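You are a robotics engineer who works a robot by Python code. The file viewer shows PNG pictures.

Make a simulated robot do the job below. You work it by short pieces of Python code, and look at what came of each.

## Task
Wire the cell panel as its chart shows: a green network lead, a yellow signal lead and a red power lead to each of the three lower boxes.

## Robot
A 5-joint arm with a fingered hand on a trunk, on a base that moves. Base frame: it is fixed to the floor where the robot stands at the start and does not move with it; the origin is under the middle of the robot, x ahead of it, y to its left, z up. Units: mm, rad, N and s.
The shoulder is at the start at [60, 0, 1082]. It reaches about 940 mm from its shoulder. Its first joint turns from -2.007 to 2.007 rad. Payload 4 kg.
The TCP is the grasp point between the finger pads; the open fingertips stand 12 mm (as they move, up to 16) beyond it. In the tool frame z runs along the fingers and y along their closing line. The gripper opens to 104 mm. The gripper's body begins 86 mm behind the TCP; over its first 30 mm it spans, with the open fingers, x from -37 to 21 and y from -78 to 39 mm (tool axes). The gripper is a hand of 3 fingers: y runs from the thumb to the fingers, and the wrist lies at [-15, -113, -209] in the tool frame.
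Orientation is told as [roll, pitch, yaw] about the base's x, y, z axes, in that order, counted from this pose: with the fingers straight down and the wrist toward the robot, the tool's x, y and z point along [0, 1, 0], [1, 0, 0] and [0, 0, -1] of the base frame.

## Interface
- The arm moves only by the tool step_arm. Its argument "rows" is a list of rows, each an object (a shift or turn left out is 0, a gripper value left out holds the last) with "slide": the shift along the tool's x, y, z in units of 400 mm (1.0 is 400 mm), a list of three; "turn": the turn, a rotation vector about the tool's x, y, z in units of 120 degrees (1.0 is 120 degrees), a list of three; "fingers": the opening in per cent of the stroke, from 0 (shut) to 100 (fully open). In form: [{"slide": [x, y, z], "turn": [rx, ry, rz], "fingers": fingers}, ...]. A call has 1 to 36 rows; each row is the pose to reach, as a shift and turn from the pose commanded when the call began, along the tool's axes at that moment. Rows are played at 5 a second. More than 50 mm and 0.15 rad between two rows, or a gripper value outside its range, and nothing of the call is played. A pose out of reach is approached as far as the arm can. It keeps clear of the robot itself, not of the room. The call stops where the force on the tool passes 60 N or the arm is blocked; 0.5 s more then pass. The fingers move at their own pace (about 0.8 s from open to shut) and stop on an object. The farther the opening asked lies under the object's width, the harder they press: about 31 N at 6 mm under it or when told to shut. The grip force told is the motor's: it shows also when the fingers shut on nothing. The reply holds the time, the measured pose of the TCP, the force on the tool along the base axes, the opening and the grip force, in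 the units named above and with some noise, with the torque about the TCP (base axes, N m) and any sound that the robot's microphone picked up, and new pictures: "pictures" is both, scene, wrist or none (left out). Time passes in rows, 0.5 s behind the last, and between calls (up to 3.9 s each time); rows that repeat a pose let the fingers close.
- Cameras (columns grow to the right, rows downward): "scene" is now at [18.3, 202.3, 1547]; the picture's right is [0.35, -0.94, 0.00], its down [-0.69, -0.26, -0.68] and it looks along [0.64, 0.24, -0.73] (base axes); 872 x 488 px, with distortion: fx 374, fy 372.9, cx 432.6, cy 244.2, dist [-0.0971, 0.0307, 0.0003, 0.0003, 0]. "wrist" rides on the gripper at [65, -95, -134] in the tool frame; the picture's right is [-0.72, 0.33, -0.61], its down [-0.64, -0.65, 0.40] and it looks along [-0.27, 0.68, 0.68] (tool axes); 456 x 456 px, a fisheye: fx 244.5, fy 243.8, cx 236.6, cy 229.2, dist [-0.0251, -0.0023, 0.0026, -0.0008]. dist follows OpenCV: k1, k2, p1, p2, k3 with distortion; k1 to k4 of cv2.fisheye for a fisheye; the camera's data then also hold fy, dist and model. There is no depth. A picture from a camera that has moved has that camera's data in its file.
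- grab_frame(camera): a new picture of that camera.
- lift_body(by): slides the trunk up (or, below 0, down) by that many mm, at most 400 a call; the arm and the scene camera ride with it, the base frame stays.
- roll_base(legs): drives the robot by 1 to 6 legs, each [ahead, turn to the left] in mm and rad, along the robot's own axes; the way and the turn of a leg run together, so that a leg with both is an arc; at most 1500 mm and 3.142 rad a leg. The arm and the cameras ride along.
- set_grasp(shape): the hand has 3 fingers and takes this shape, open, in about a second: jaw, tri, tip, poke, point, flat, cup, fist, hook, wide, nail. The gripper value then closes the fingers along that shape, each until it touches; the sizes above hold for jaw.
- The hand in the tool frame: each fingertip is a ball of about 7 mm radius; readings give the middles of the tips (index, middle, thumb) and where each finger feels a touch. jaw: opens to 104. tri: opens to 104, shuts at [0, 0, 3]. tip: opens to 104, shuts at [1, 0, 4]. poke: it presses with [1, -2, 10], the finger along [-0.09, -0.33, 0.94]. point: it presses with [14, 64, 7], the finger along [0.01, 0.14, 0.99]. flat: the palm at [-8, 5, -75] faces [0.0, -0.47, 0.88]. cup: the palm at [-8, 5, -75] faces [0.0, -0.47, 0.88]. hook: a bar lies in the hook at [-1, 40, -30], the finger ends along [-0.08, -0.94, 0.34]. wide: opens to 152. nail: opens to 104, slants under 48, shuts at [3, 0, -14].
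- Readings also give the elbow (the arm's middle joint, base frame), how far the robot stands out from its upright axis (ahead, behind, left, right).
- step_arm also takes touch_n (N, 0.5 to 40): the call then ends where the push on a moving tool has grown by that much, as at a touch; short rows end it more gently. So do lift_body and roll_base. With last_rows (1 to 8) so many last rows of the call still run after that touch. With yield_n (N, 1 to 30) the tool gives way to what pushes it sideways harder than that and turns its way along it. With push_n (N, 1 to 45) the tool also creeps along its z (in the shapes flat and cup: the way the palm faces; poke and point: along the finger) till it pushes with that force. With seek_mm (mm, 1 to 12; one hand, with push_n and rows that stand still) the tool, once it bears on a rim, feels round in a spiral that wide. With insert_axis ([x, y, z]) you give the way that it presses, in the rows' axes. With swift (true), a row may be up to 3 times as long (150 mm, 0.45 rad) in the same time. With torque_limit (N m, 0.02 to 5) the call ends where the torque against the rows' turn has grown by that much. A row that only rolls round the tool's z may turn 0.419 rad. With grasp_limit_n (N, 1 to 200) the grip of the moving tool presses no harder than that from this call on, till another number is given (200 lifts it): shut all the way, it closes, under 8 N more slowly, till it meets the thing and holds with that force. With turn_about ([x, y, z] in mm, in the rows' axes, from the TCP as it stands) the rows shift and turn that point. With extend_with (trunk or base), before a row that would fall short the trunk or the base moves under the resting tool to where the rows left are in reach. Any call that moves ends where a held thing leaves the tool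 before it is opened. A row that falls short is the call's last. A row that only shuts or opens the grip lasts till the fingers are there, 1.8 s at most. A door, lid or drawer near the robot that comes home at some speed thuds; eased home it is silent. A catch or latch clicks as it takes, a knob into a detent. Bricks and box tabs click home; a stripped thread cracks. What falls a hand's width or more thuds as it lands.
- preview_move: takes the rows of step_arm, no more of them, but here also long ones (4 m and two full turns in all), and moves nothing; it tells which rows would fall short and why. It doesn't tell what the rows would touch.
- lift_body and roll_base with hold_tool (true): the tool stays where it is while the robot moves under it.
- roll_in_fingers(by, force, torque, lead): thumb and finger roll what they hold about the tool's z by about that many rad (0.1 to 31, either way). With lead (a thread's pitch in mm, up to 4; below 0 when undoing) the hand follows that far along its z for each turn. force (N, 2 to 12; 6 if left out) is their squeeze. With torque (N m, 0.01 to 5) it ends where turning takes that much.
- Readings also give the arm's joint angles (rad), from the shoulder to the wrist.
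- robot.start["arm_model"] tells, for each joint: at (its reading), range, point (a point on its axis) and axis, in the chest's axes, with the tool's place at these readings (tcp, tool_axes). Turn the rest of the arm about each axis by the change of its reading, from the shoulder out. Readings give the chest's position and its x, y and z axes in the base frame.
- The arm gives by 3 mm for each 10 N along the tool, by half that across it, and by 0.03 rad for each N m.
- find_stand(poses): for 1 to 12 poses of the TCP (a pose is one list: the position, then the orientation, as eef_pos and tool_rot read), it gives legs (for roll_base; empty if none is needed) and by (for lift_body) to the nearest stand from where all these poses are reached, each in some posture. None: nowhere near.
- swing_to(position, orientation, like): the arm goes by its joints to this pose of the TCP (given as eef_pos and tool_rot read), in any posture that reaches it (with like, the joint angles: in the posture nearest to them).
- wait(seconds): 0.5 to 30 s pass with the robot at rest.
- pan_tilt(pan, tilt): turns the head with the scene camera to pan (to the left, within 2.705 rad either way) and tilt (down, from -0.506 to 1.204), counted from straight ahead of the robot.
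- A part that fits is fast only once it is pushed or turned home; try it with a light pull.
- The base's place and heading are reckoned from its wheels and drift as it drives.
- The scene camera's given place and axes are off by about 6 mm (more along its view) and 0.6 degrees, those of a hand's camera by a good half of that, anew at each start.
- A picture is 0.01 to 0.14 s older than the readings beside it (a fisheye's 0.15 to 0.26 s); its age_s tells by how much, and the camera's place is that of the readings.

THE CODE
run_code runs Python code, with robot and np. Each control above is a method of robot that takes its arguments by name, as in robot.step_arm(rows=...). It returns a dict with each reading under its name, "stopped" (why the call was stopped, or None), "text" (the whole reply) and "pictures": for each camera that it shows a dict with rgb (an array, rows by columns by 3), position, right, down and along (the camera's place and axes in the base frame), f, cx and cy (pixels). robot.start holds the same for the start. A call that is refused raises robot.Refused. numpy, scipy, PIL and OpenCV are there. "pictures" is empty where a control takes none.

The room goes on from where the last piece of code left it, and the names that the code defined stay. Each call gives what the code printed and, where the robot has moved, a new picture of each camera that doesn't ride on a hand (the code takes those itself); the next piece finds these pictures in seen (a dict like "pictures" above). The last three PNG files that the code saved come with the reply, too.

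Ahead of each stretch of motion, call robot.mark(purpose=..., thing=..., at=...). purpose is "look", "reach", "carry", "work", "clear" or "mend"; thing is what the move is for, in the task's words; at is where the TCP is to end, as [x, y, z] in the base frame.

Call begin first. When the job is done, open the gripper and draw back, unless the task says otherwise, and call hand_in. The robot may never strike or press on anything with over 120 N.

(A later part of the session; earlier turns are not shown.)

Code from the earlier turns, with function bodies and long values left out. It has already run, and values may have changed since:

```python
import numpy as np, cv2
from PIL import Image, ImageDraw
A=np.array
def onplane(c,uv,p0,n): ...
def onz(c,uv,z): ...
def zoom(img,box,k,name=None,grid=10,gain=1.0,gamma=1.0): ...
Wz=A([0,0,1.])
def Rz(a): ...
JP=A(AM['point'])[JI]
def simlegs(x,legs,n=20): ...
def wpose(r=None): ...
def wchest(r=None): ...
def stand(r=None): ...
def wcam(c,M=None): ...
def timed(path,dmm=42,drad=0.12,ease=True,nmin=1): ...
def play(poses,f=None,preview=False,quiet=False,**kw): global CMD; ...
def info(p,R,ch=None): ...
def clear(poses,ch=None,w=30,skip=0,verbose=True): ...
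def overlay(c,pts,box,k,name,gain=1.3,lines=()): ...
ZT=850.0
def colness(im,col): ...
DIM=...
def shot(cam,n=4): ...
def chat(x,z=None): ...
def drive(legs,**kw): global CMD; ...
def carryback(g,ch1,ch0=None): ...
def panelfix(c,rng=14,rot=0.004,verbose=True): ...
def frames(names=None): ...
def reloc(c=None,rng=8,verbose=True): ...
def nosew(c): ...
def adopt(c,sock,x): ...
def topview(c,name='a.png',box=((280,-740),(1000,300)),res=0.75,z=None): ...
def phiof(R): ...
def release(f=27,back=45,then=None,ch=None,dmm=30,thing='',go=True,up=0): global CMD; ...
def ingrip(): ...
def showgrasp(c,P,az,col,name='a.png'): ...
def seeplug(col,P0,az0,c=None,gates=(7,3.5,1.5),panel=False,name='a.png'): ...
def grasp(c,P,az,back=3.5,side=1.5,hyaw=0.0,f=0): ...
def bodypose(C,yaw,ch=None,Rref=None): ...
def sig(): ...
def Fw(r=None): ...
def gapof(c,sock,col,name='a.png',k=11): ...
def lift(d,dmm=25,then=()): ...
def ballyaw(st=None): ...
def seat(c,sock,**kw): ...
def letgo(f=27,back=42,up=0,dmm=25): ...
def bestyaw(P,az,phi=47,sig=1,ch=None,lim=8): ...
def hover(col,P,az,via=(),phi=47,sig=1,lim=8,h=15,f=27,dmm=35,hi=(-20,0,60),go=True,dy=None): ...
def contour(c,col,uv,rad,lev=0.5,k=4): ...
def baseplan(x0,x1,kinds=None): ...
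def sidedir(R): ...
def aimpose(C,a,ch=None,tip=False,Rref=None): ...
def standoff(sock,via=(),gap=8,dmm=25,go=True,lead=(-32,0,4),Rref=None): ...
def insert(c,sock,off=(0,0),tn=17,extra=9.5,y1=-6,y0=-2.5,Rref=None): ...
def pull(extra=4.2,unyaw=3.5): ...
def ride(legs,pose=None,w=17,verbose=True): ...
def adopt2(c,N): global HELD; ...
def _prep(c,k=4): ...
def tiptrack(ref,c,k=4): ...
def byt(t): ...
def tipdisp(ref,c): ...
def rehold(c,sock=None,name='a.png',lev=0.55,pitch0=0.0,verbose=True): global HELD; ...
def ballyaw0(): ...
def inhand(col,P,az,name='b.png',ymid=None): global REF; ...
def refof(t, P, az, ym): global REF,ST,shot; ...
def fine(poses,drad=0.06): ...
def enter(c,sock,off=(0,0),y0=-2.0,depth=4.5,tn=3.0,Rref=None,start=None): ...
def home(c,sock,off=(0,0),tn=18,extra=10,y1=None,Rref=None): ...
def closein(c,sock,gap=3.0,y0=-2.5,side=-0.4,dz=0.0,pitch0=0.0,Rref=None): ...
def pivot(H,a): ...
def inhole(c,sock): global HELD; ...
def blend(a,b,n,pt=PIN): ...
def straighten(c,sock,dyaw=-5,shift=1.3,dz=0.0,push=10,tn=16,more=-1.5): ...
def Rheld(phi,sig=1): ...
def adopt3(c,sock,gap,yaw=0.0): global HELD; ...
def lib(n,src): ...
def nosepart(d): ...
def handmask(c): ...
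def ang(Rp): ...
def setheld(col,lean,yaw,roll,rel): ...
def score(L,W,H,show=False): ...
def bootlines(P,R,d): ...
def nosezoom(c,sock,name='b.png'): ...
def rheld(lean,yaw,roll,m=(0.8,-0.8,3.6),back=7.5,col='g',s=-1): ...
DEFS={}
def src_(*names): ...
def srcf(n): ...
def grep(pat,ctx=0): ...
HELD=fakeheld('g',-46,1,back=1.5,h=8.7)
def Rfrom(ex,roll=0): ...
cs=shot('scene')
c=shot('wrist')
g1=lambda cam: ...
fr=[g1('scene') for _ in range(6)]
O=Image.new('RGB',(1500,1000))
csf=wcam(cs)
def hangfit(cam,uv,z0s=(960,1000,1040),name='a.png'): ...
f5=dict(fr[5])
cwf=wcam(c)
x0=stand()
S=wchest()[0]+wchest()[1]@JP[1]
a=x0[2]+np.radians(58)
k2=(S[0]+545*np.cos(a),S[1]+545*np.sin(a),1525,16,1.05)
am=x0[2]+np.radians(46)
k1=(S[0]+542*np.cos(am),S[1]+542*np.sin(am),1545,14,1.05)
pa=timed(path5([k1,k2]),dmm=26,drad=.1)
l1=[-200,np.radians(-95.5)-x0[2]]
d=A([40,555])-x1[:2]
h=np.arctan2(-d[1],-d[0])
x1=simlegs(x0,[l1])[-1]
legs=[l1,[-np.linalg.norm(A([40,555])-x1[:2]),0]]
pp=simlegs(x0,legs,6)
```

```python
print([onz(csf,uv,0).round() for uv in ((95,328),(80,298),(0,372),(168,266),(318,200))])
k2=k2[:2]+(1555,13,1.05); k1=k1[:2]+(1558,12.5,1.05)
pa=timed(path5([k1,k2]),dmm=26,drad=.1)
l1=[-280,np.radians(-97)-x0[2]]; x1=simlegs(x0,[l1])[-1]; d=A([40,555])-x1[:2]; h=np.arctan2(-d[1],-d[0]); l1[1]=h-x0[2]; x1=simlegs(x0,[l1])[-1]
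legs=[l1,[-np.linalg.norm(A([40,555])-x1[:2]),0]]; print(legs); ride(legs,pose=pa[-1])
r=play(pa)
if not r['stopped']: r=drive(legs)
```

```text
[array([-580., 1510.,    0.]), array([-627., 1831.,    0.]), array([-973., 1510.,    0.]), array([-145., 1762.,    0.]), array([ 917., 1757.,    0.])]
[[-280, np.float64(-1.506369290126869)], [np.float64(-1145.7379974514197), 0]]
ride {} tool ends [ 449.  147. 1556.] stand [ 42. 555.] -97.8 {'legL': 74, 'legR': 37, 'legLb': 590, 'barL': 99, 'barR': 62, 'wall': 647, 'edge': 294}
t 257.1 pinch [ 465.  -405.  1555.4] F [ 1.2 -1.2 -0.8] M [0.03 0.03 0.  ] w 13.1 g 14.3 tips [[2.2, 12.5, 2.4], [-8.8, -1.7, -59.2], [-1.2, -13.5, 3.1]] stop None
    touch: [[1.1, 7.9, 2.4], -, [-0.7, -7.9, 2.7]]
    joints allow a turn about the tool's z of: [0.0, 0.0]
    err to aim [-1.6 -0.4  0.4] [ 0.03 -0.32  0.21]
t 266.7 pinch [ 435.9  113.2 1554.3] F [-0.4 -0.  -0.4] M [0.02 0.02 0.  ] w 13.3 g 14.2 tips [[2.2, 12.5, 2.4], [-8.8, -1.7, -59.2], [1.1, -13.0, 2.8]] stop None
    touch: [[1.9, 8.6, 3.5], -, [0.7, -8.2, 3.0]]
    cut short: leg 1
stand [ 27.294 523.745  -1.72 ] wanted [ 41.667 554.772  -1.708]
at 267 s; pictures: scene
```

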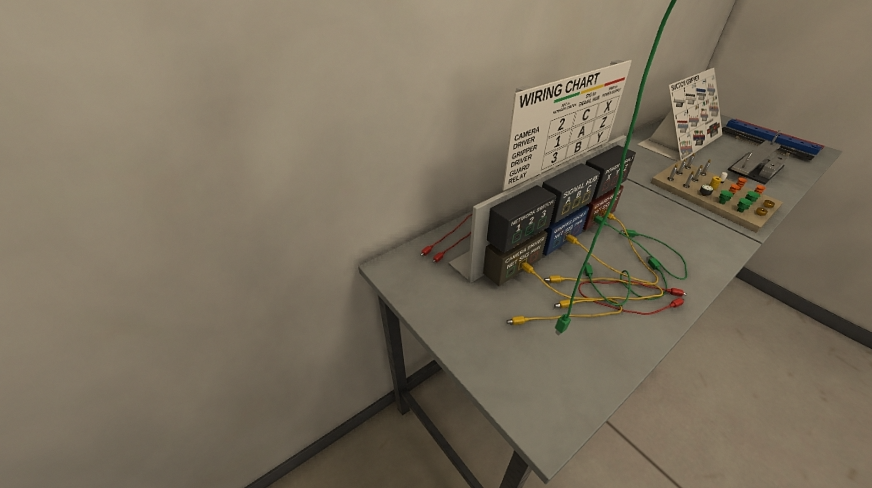

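```python
cs=shot('scene',n=3); w=wcam(cs)
try:
    cf,x,_=panelfix(w,24)
except Exception as e: print(e); cf=w
overlay(w,[A([326,260,ZT]),A([976,260,ZT])],(350,130,720,488),4,'b.png',lines=frames())
topview(cs,'a.png'); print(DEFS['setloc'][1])
```

```text
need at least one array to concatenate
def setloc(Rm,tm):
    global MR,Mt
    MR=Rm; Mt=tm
at 269 s; pictures: b.png, a.png
```

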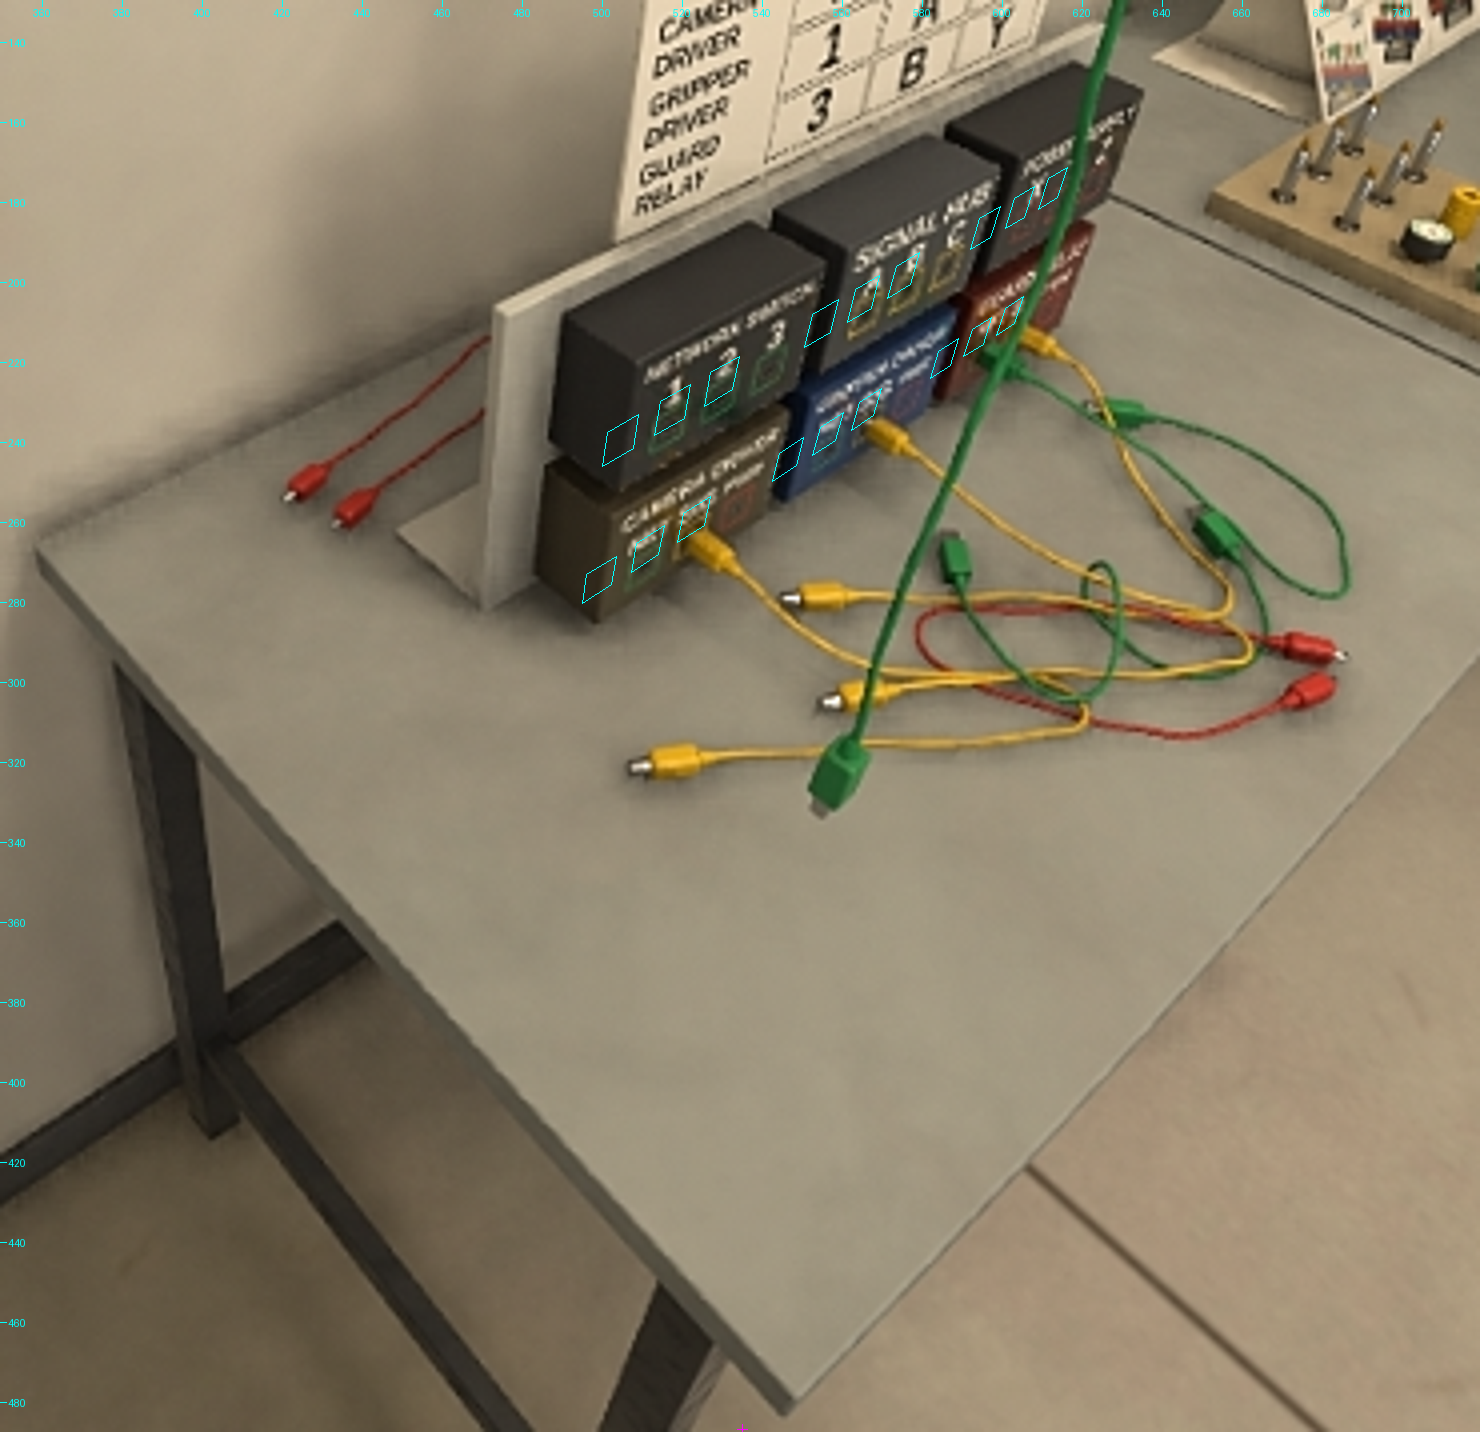

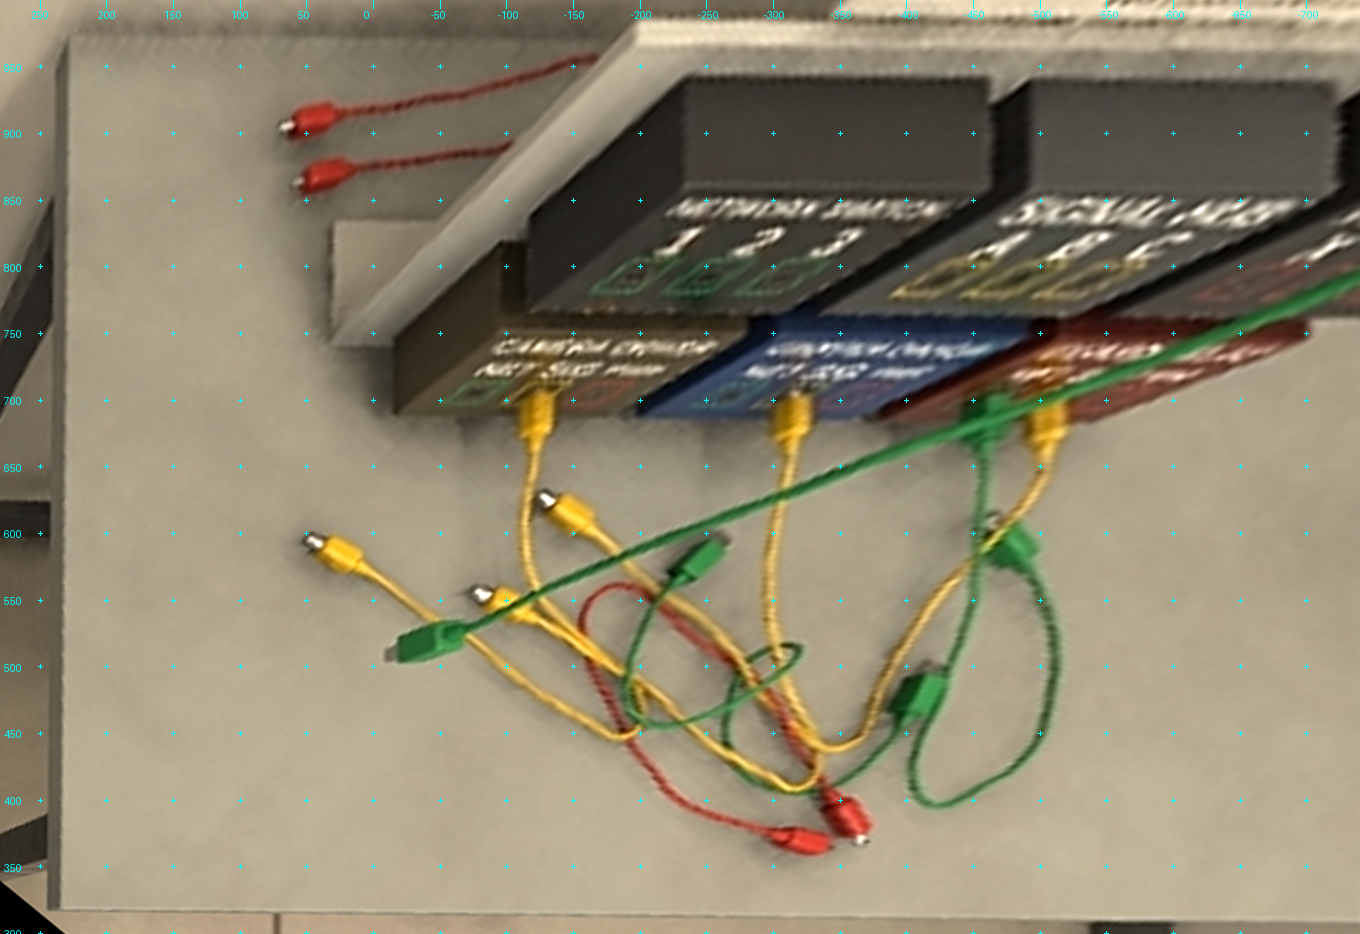

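```python
lib(43,'''
def sceneloc(cs,obs,apply=True):
    """obs: (pixel, world point); corrects the base->world map by a shift and a turn"""
    w=wcam(cs); s0=np.r_[stand()[:2],0]
    def mk(x):
        Rd=Rz(x[2]); d=dict(w); d['position']=Rd@(w['position']-s0)+s0+[x[0],x[1],0]
        for k in ('right','down','along'): d[k]=Rd@w[k]
        return d
    f=lambda x:np.r_[np.concatenate([proj(mk(x),A(P,float))-uv for uv,P in obs]),x[2]/0.02]
    s=least_squares(f,[0,0,0.],x_scale=[5,5,.01],loss='soft_l1'); x=s.x; print('shift',x[:2].round(1),'turn %.2f'%np.degrees(x[2]),'res',s.fun[:-1].round(1))
    if apply: Rd=Rz(x[2]); setloc(Rd@MR,Rd@(Mt-s0)+s0+[x[0],x[1],0]); cs['M']=(MR.copy(),Mt.copy())
def seatedpt(s): return SOCK[s]+[-15,0,0]
''')
sceneloc(cs,[((527,266.8),seatedpt('camSIG')),((571.3,238.3),seatedpt('gripSIG')),((609,215),seatedpt('guardSIG')),((548,479),(326,257,ZT)),((518,319.5),(598,68,ZT+8)),((587.5,268),(588.7,-206.8,ZT+7)),((653.5,262),(490.4,-375,ZT+7))])
print(stand()); topview(cs,'a.png')
fr=[g1('scene') for _ in range(2)]; w=wcam(fr[-1]); m=colness(fr[-1]['rgb'].astype(np.float32),'g')[310:345,545:580]>.5
ys,xs=np.nonzero(cv2.erode(m.astype(np.uint8),np.ones((5,5)))); uv=(xs.mean()+545,ys.mean()+310); print(uv)
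o=hangfit(w,uv,z0s=(1020,1050),name='b.png'); print(plugdir(wpose()[1]),key5())
```

```text
shift [ 1.2 22.2] turn 0.78 res [ 0.  -0.1  0.   0.1 -0.8 -0.4  0.8 -1.5 -5.   0.3  0.3  2.3  0.5  1.4]
[ 28.537 545.914  -1.707]
(np.float64(559.34), np.float64(322.16))
81.2 [ 456.  144. 1059.] axis [ 0.07 -0.06 -1.  ] top az -175 92 0.07
80.5 [ 456.  145. 1061.] axis [ 0.07 -0.06 -1.  ] top az 5 92 0.08
80.4 [ 456.  145. 1060.] axis [ 0.07 -0.06 -1.  ] top az 5 91 0.07
79.2 [ 459.  138. 1051.] axis [ 0.07 -0.05 -1.  ] top az -176 92 0.08
78.1 [ 459.  139. 1052.] axis [ 0.07 -0.05 -1.  ] top az 5 91 0.09
77.2 [ 459.  138. 1050.] axis [ 0.07 -0.05 -1.  ] top az 4 90 0.09
77.1 [ 468.  119. 1025.] axis [ 0.05  0.   -1.  ] top az 93 91 0.09
[141.8  68.1   3.2] [ 442.706  140.906 1554.293   12.74     1.046]
at 269 s; pictures: a.png, b.png
```

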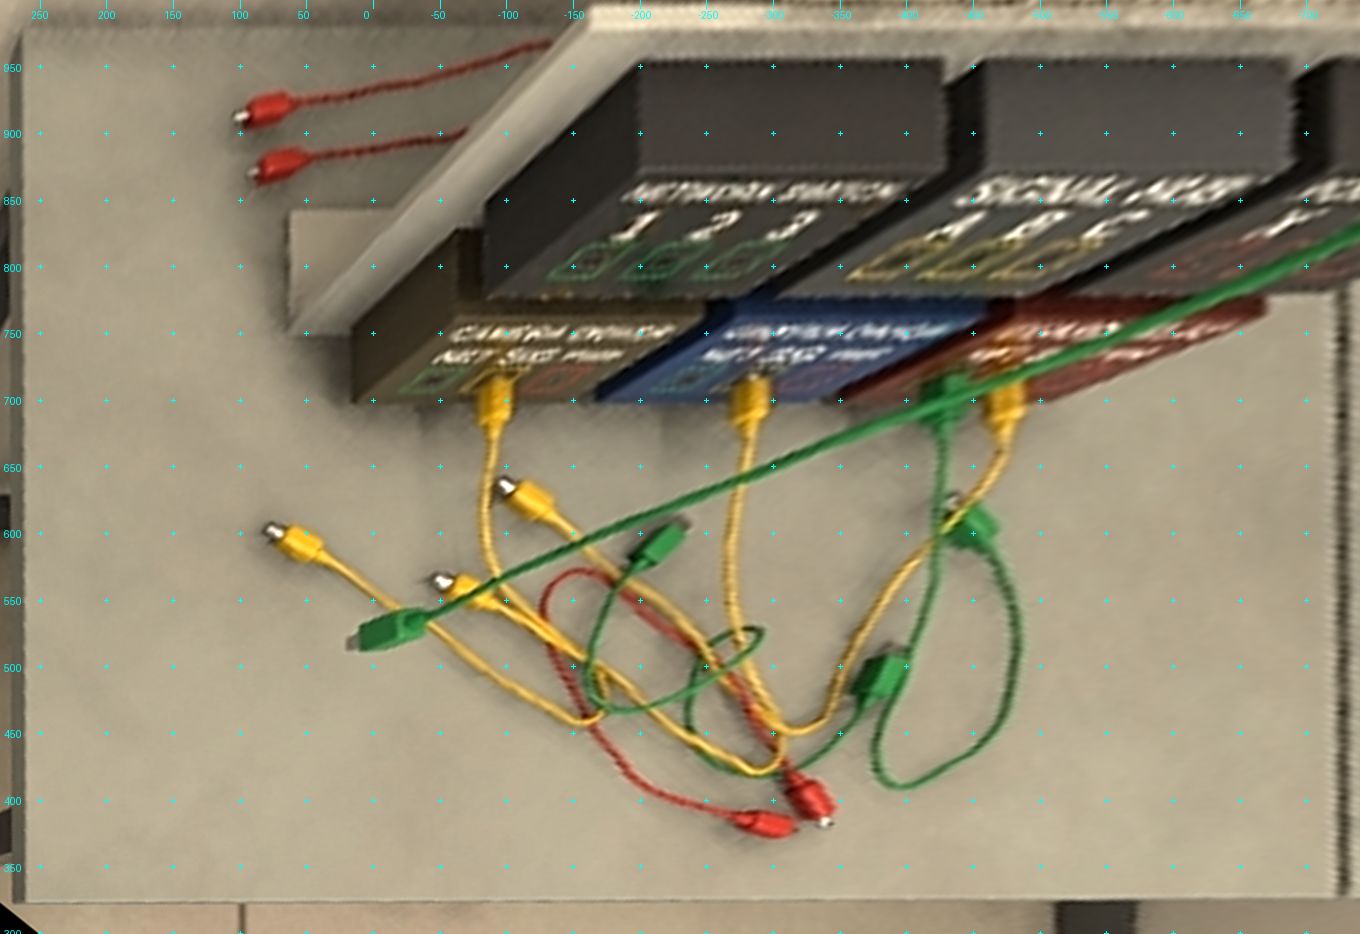

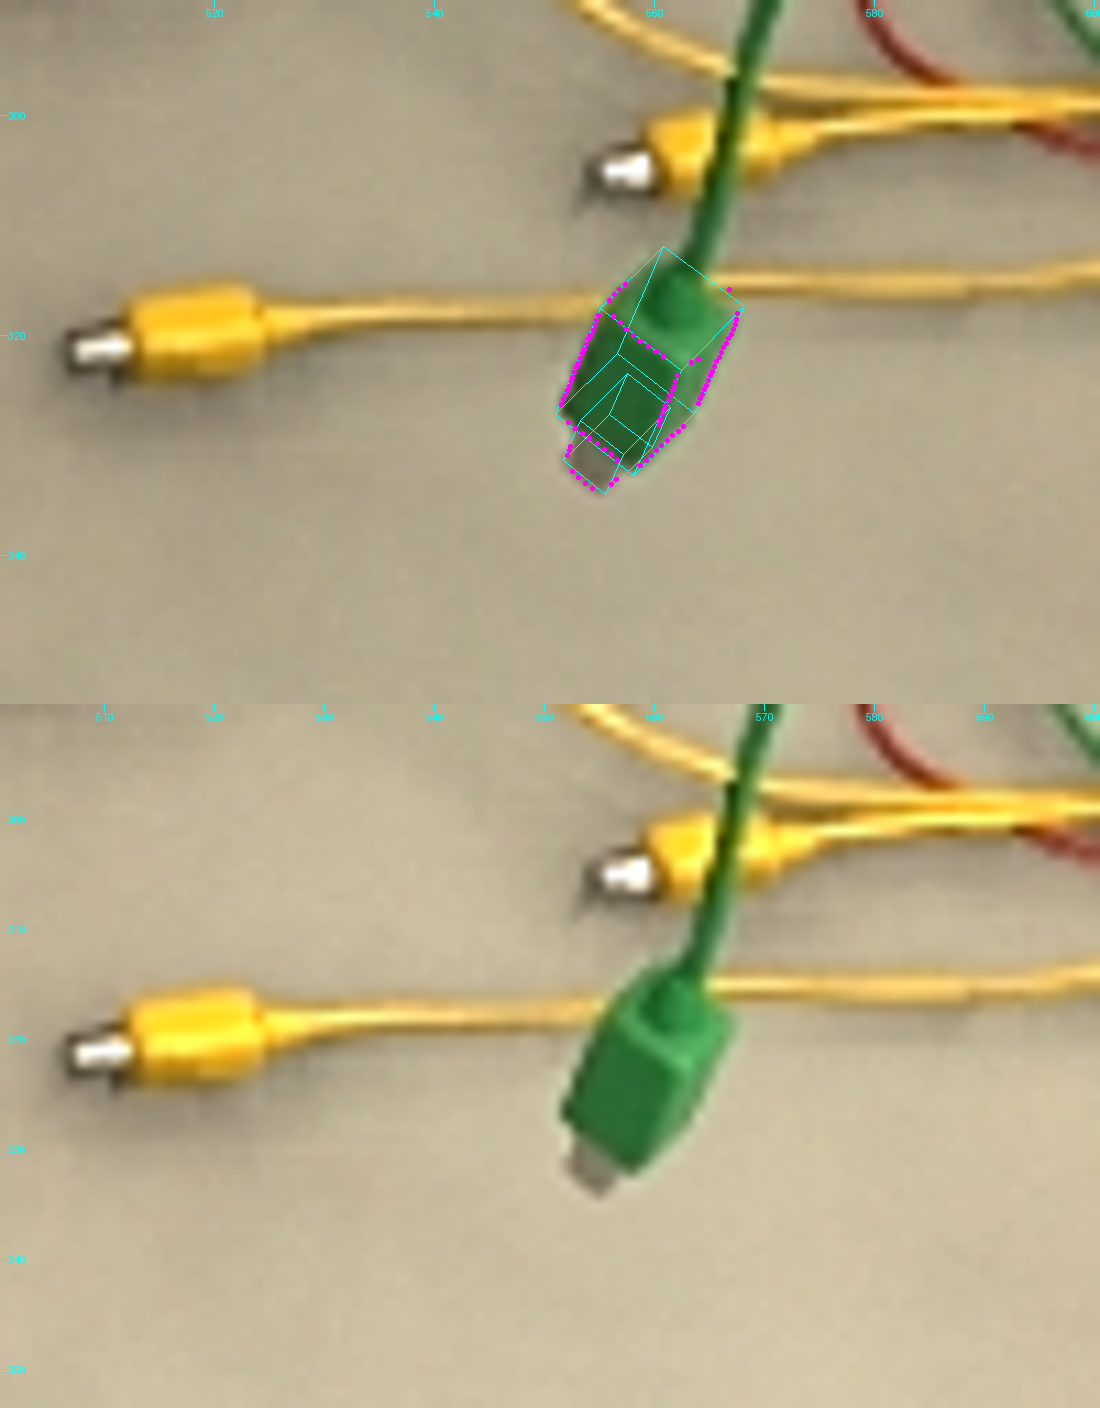

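```python
keys=[(590,140,1500,15,1.05),(680,139,1420,19,1.05),(668,136,1374,22,1.05),(598,124,1315,26,1.05),(520,111,1238,30,1.05)]
pa=timed(path5(keys),dmm=26,drad=.1); b,qm,rm=clear(pa,w=17); print(len(pa),[plugdir(g[1])[2] for g in pa[::3]])
t=play(pa,preview=True)
if 'every row' in t:
    r=play(pa); cs=shot('scene',n=3); zoom(cs,(400,240,640,420),6,'a.png',20,gain=1.2)
```

```text
clear {} qmargin 0.25 reach 0.963
23 [np.float64(3.9), np.float64(8.1), np.float64(11.7), np.float64(14.6), np.float64(15.5), np.float64(13.0), np.float64(9.5), np.float64(6.2)]
23 rows; every row is in reach
t 274.9 pinch [ 521.   109.5 1238.7] F [-0.2 -0.5 -0.3] M [-0.    0.03 -0.01] w 14.2 g 14.5 tips [[2.0, 12.5, 3.3], [-8.8, -1.7, -59.2], [1.0, -11.8, 2.0]] stop None
    touch: [[1.7, 8.9, 3.0], -, [0.9, -6.8, 1.5]]
    joints allow a turn about the tool's z of: [0.0, 0.0]
    err to aim [ 1.  -1.5  0.7] [-0.05  0.05  0.09]
at 275 s; pictures: scene, a.png
```

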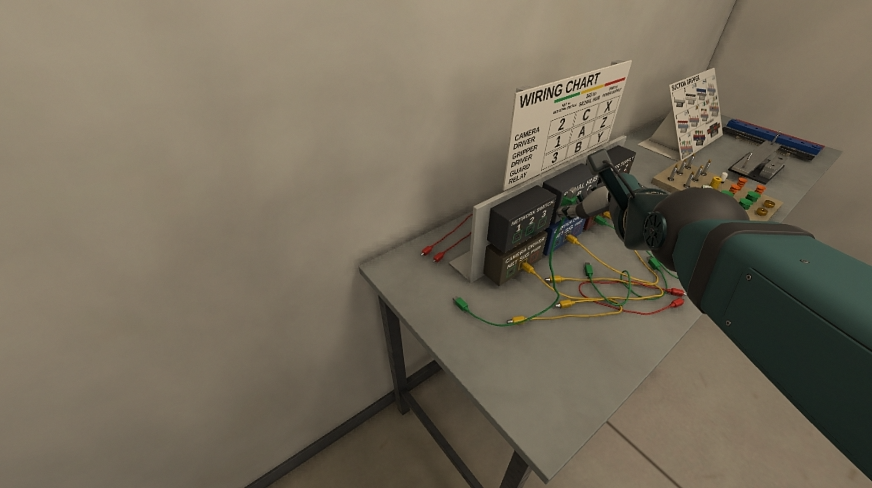

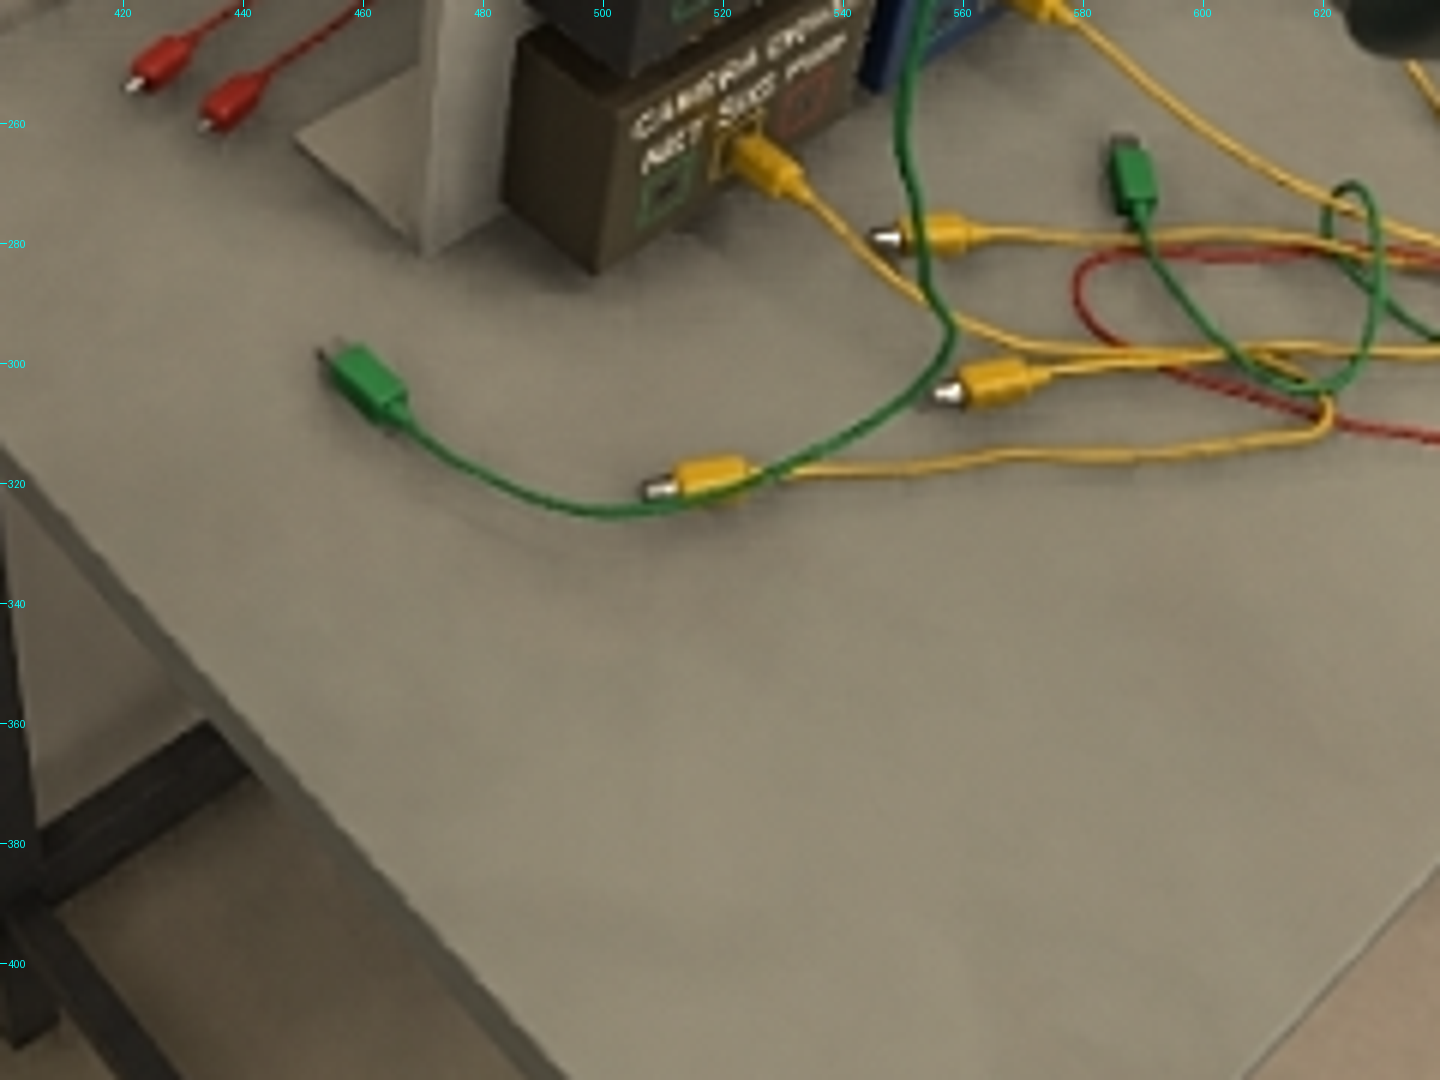

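```python
w=wcam(cs); Pb=onz(w,(460.5,302),ZT+7.2); print(Pb)
def rolltest(cam,P,az,name='b.png'):
    for ro in (0,90):
        Pz=A([P[0],P[1],ZT+(7.2 if ro==0 else 7.85)])
        (Q,Rq),x,K,e,sd=edgefit(cam,Pz,Rfrom(Rz(np.radians(az))[:,0],ro),DIM['g'],[E6[0],E6[1 if ro==0 else 2],E6[5 if ro==0 else 4]],iters=(3,2,1.2,1))
        print(ro,Q.round(1),'az %.1f'%np.degrees(np.arctan2(Rq[1,0],Rq[0,0])),len(K),round(e,3))
        showbox(cam,Q,Rq,K,name if ro==0 else 'c.png')
rolltest(w,Pb,12)
keys=[(462,106,1160,34,.85),(436,140,1085,34,.3),(470,192,1000,34,-.4),(560,214,925,34,-1.0),(622,216,880,34,-1.04)]
pa=timed(path5(keys),dmm=28,drad=.12); b,qm,rm=clear(pa,w=17); print(len(pa),[plugdir(g[1]) for g in pa[::3]],plugdir(pa[-1][1])); play(pa,preview=True)
```

```text
[713.613 128.558 857.2  ]
0 [708.9 131.3 857.2] az 0.1 93 0.076
90 [708.7 132.  857.8] az 0.3 91 0.111
clear {'table': (23.7, 25, 0)} qmargin 0.33 reach 0.714
26 [array([162.5,  85.6,   5.6]), array([54.8, 84.6,  7.2]), array([54.5, 68.7, 18.2]), array([61.9, 53.4, 32. ]), array([71.6, 39.4, 47.6]), array([82.2, 26. , 64.9]), array([93.7, 13.2, 83.9]), array([106.2,   2.2, 104.7]), array([110.4,   0.4, 110.6])] [110.7   0.4 110.9]
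26 rows; every row is in reach
at 275 s; pictures: scene, b.png, c.png
```

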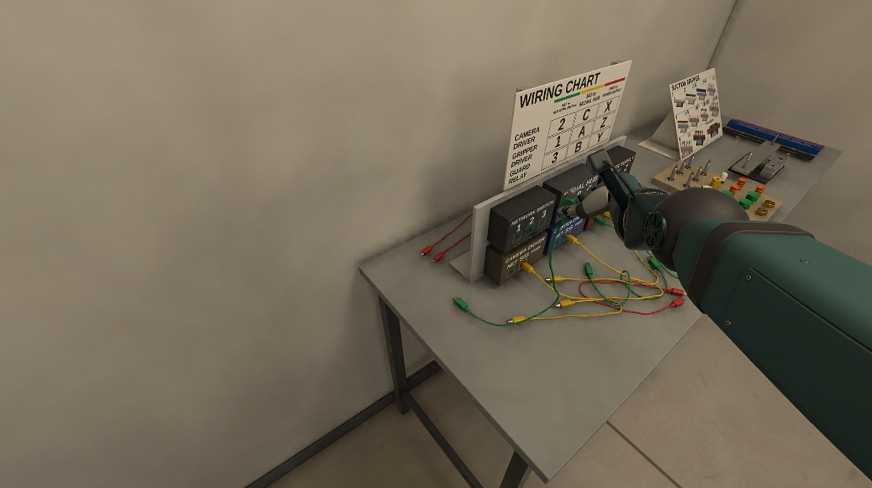

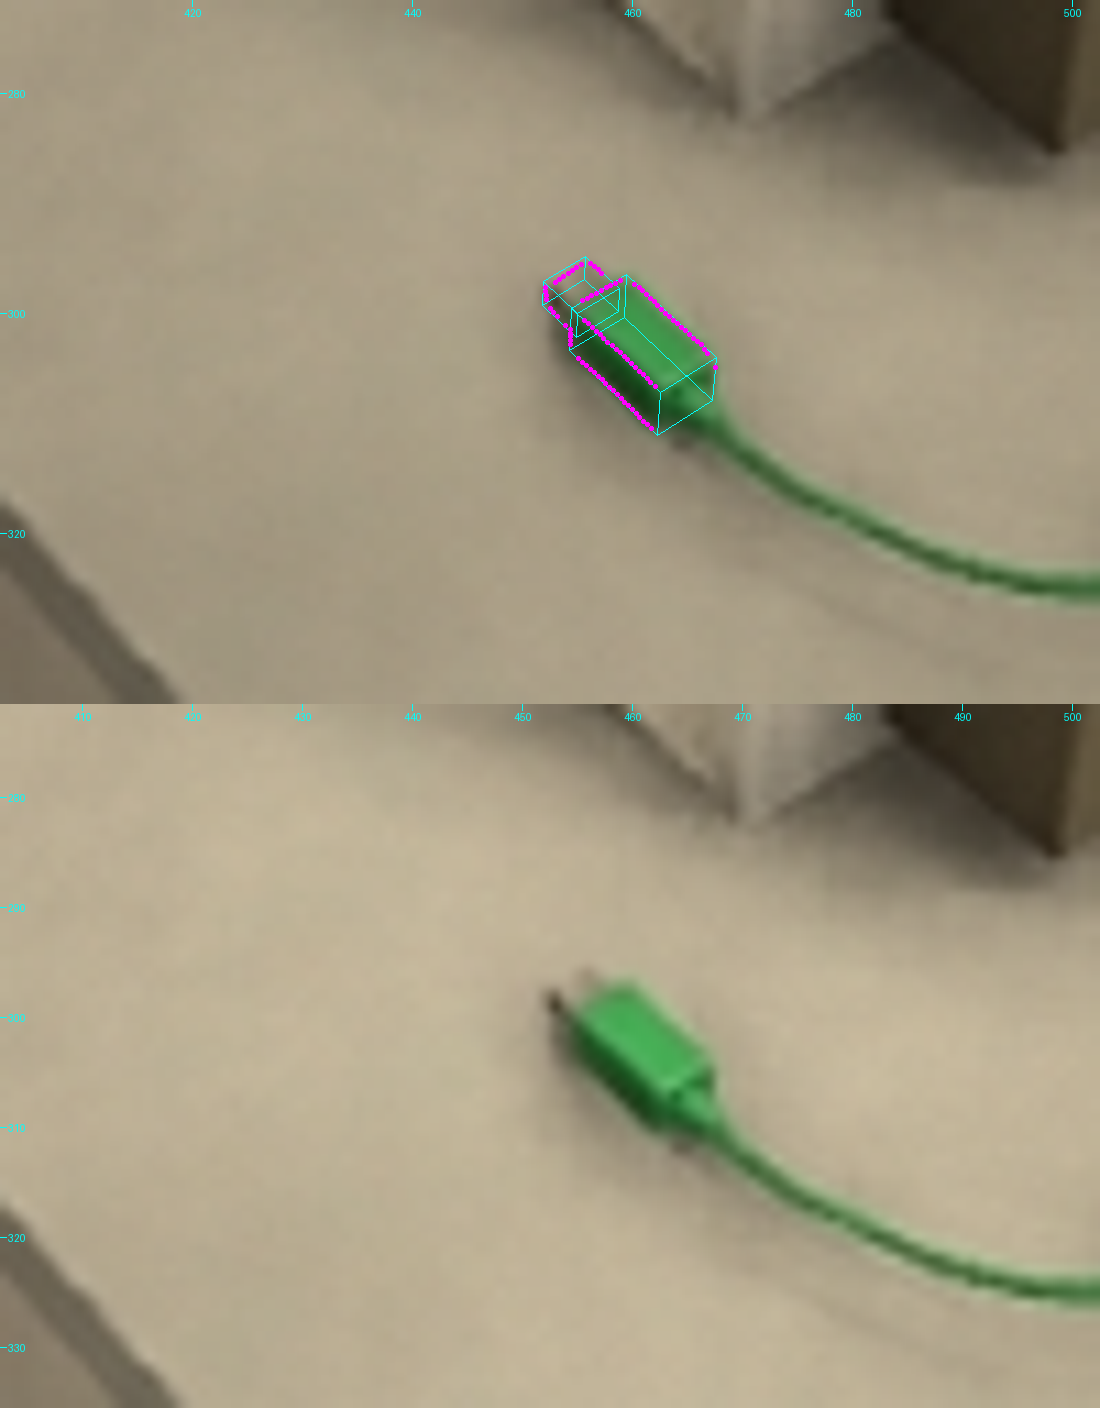

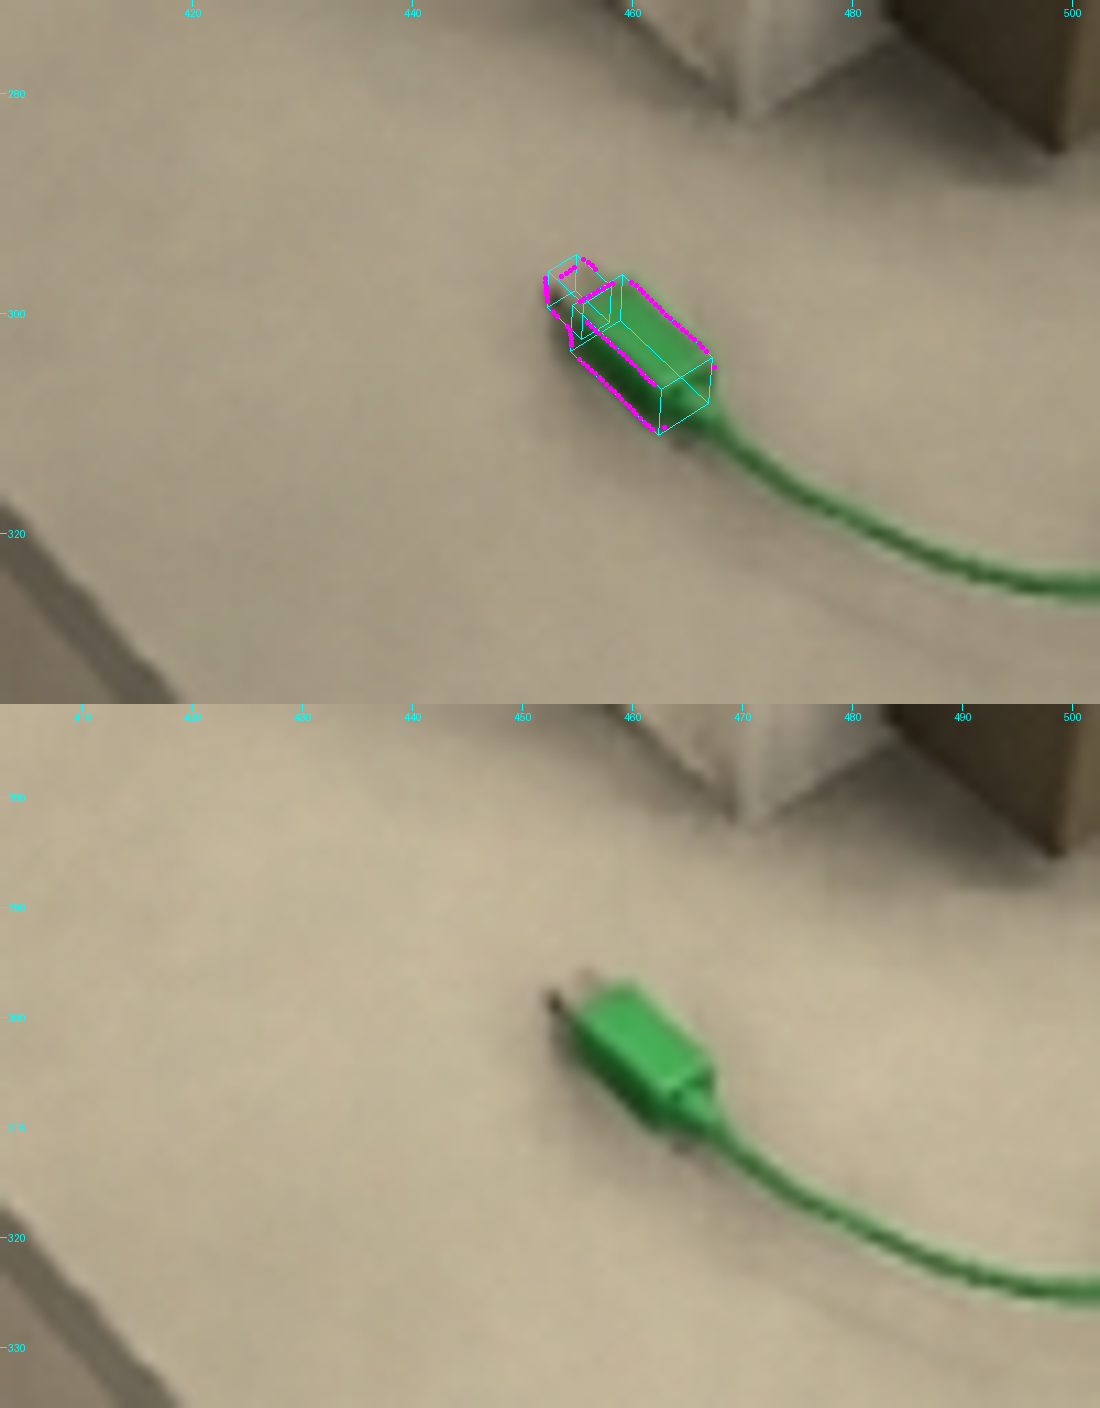

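```python
keys=[(470,112,1160,34,.85),(448,145,1085,34,.3),(480,195,1000,34,-.4),(565,218,925,34,-1.0),(630,218,878,34,-1.04)]
pa=timed(path5(keys),dmm=28,drad=.12); b,qm,rm=clear(pa,w=17)
r=play(pa); cs=shot('scene',n=2); c=reloc(rng=10); refitg(c,name='b.png'); zoom(c,(0,0,456,456),2,'a.png',50,gain=1.2); print(key5())
```

```text
clear {'table': (21.7, 25, 0)} qmargin 0.36 reach 0.714
t 280.6 pinch [628.7 219.7 878.4] F [-0.   0.1 -0.7] M [-0.04  0.02  0.03] w 13.1 g 13.9 tips [[1.0, 11.5, 3.3], [-7.9, -2.7, -59.9], [-0.2, -11.7, 2.6]] stop None
    touch: [[0.4, 8.8, 3.4], -, [0.4, -6.9, 2.9]]
    joints allow a turn about the tool's z of: [0.0, 0.0]
    err to aim [-1.3  1.7  0.4] [ 0.09  0.02 -0.11]
panel n 60 med px 0.09 shift [ 0.1 -0.  -1.4] rot [-0.02 -0.02  0.12] sd [ 2.19 30.    0.79]
held: lean -45.4 yaw -1.2 roll -2.2 pinch rel [-5.   1.2  0.3] n 43 e 0.16 sd [1.1 0.6 0.3] [1.5 1.2 2.2]
[630.3   218.257 876.705  34.     -1.04 ]
at 281 s; pictures: scene, b.png, a.png
```

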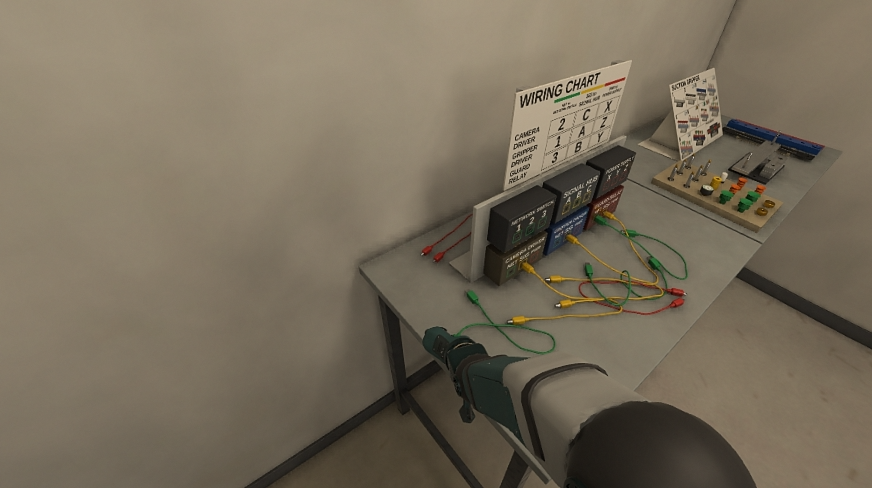

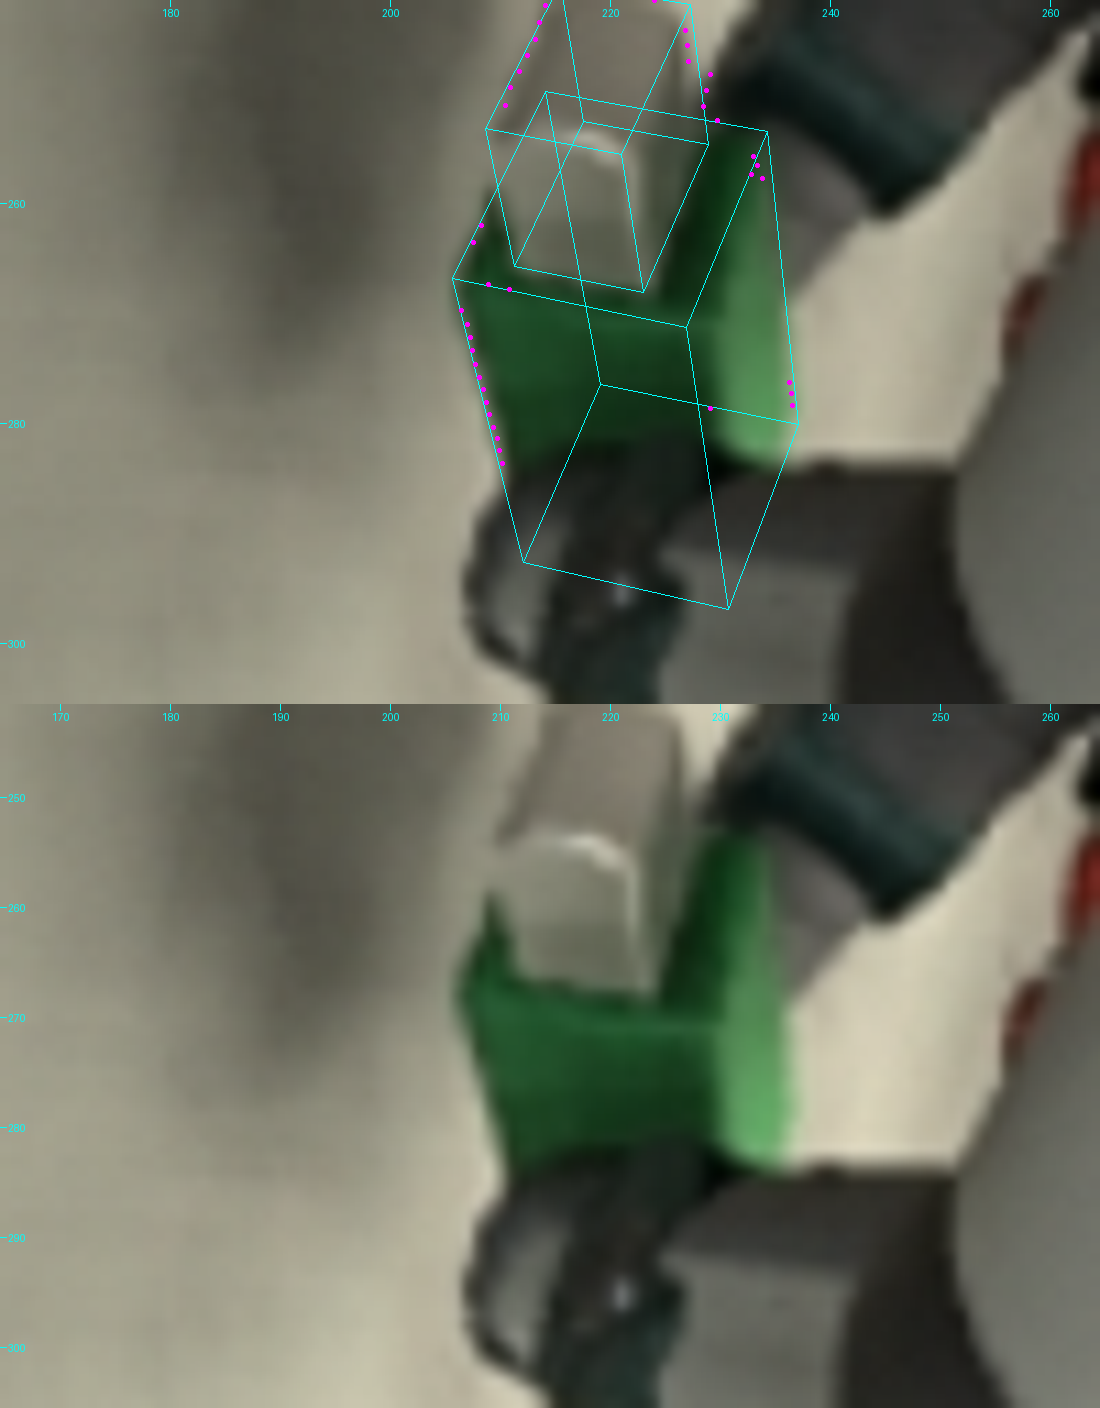

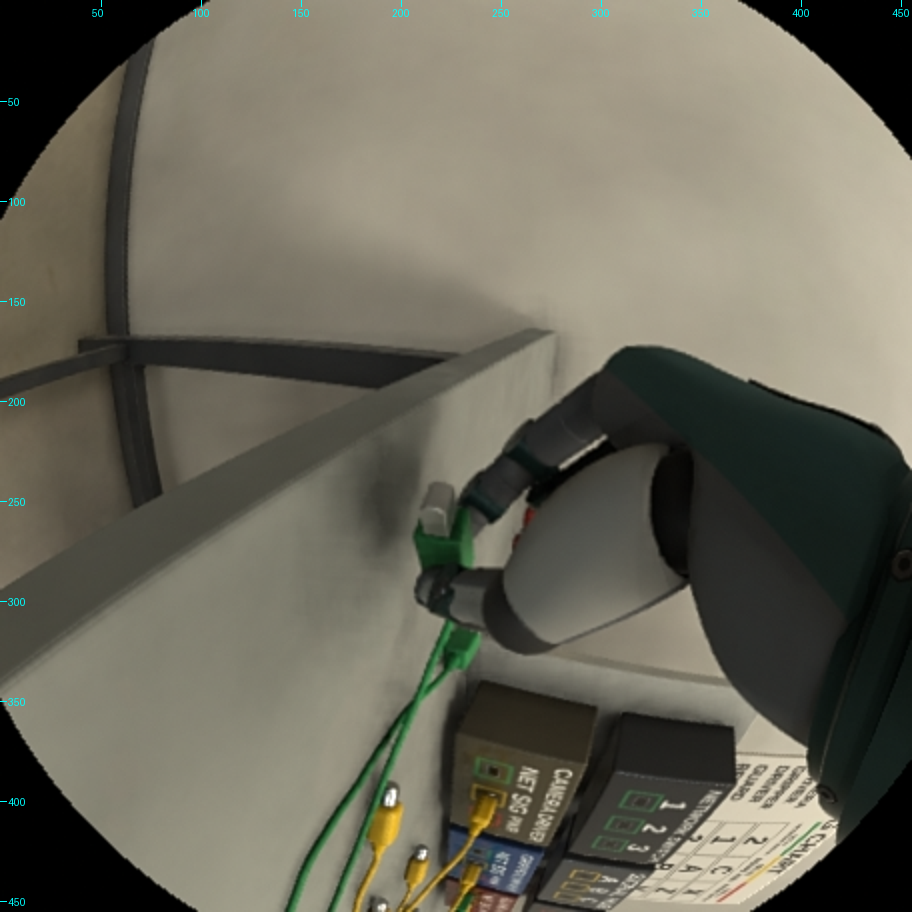

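```python
topview(cs,'a.png',box=((380,-100),(800,300)),res=0.4)
```

```text
at 281 s; pictures: a.png
```

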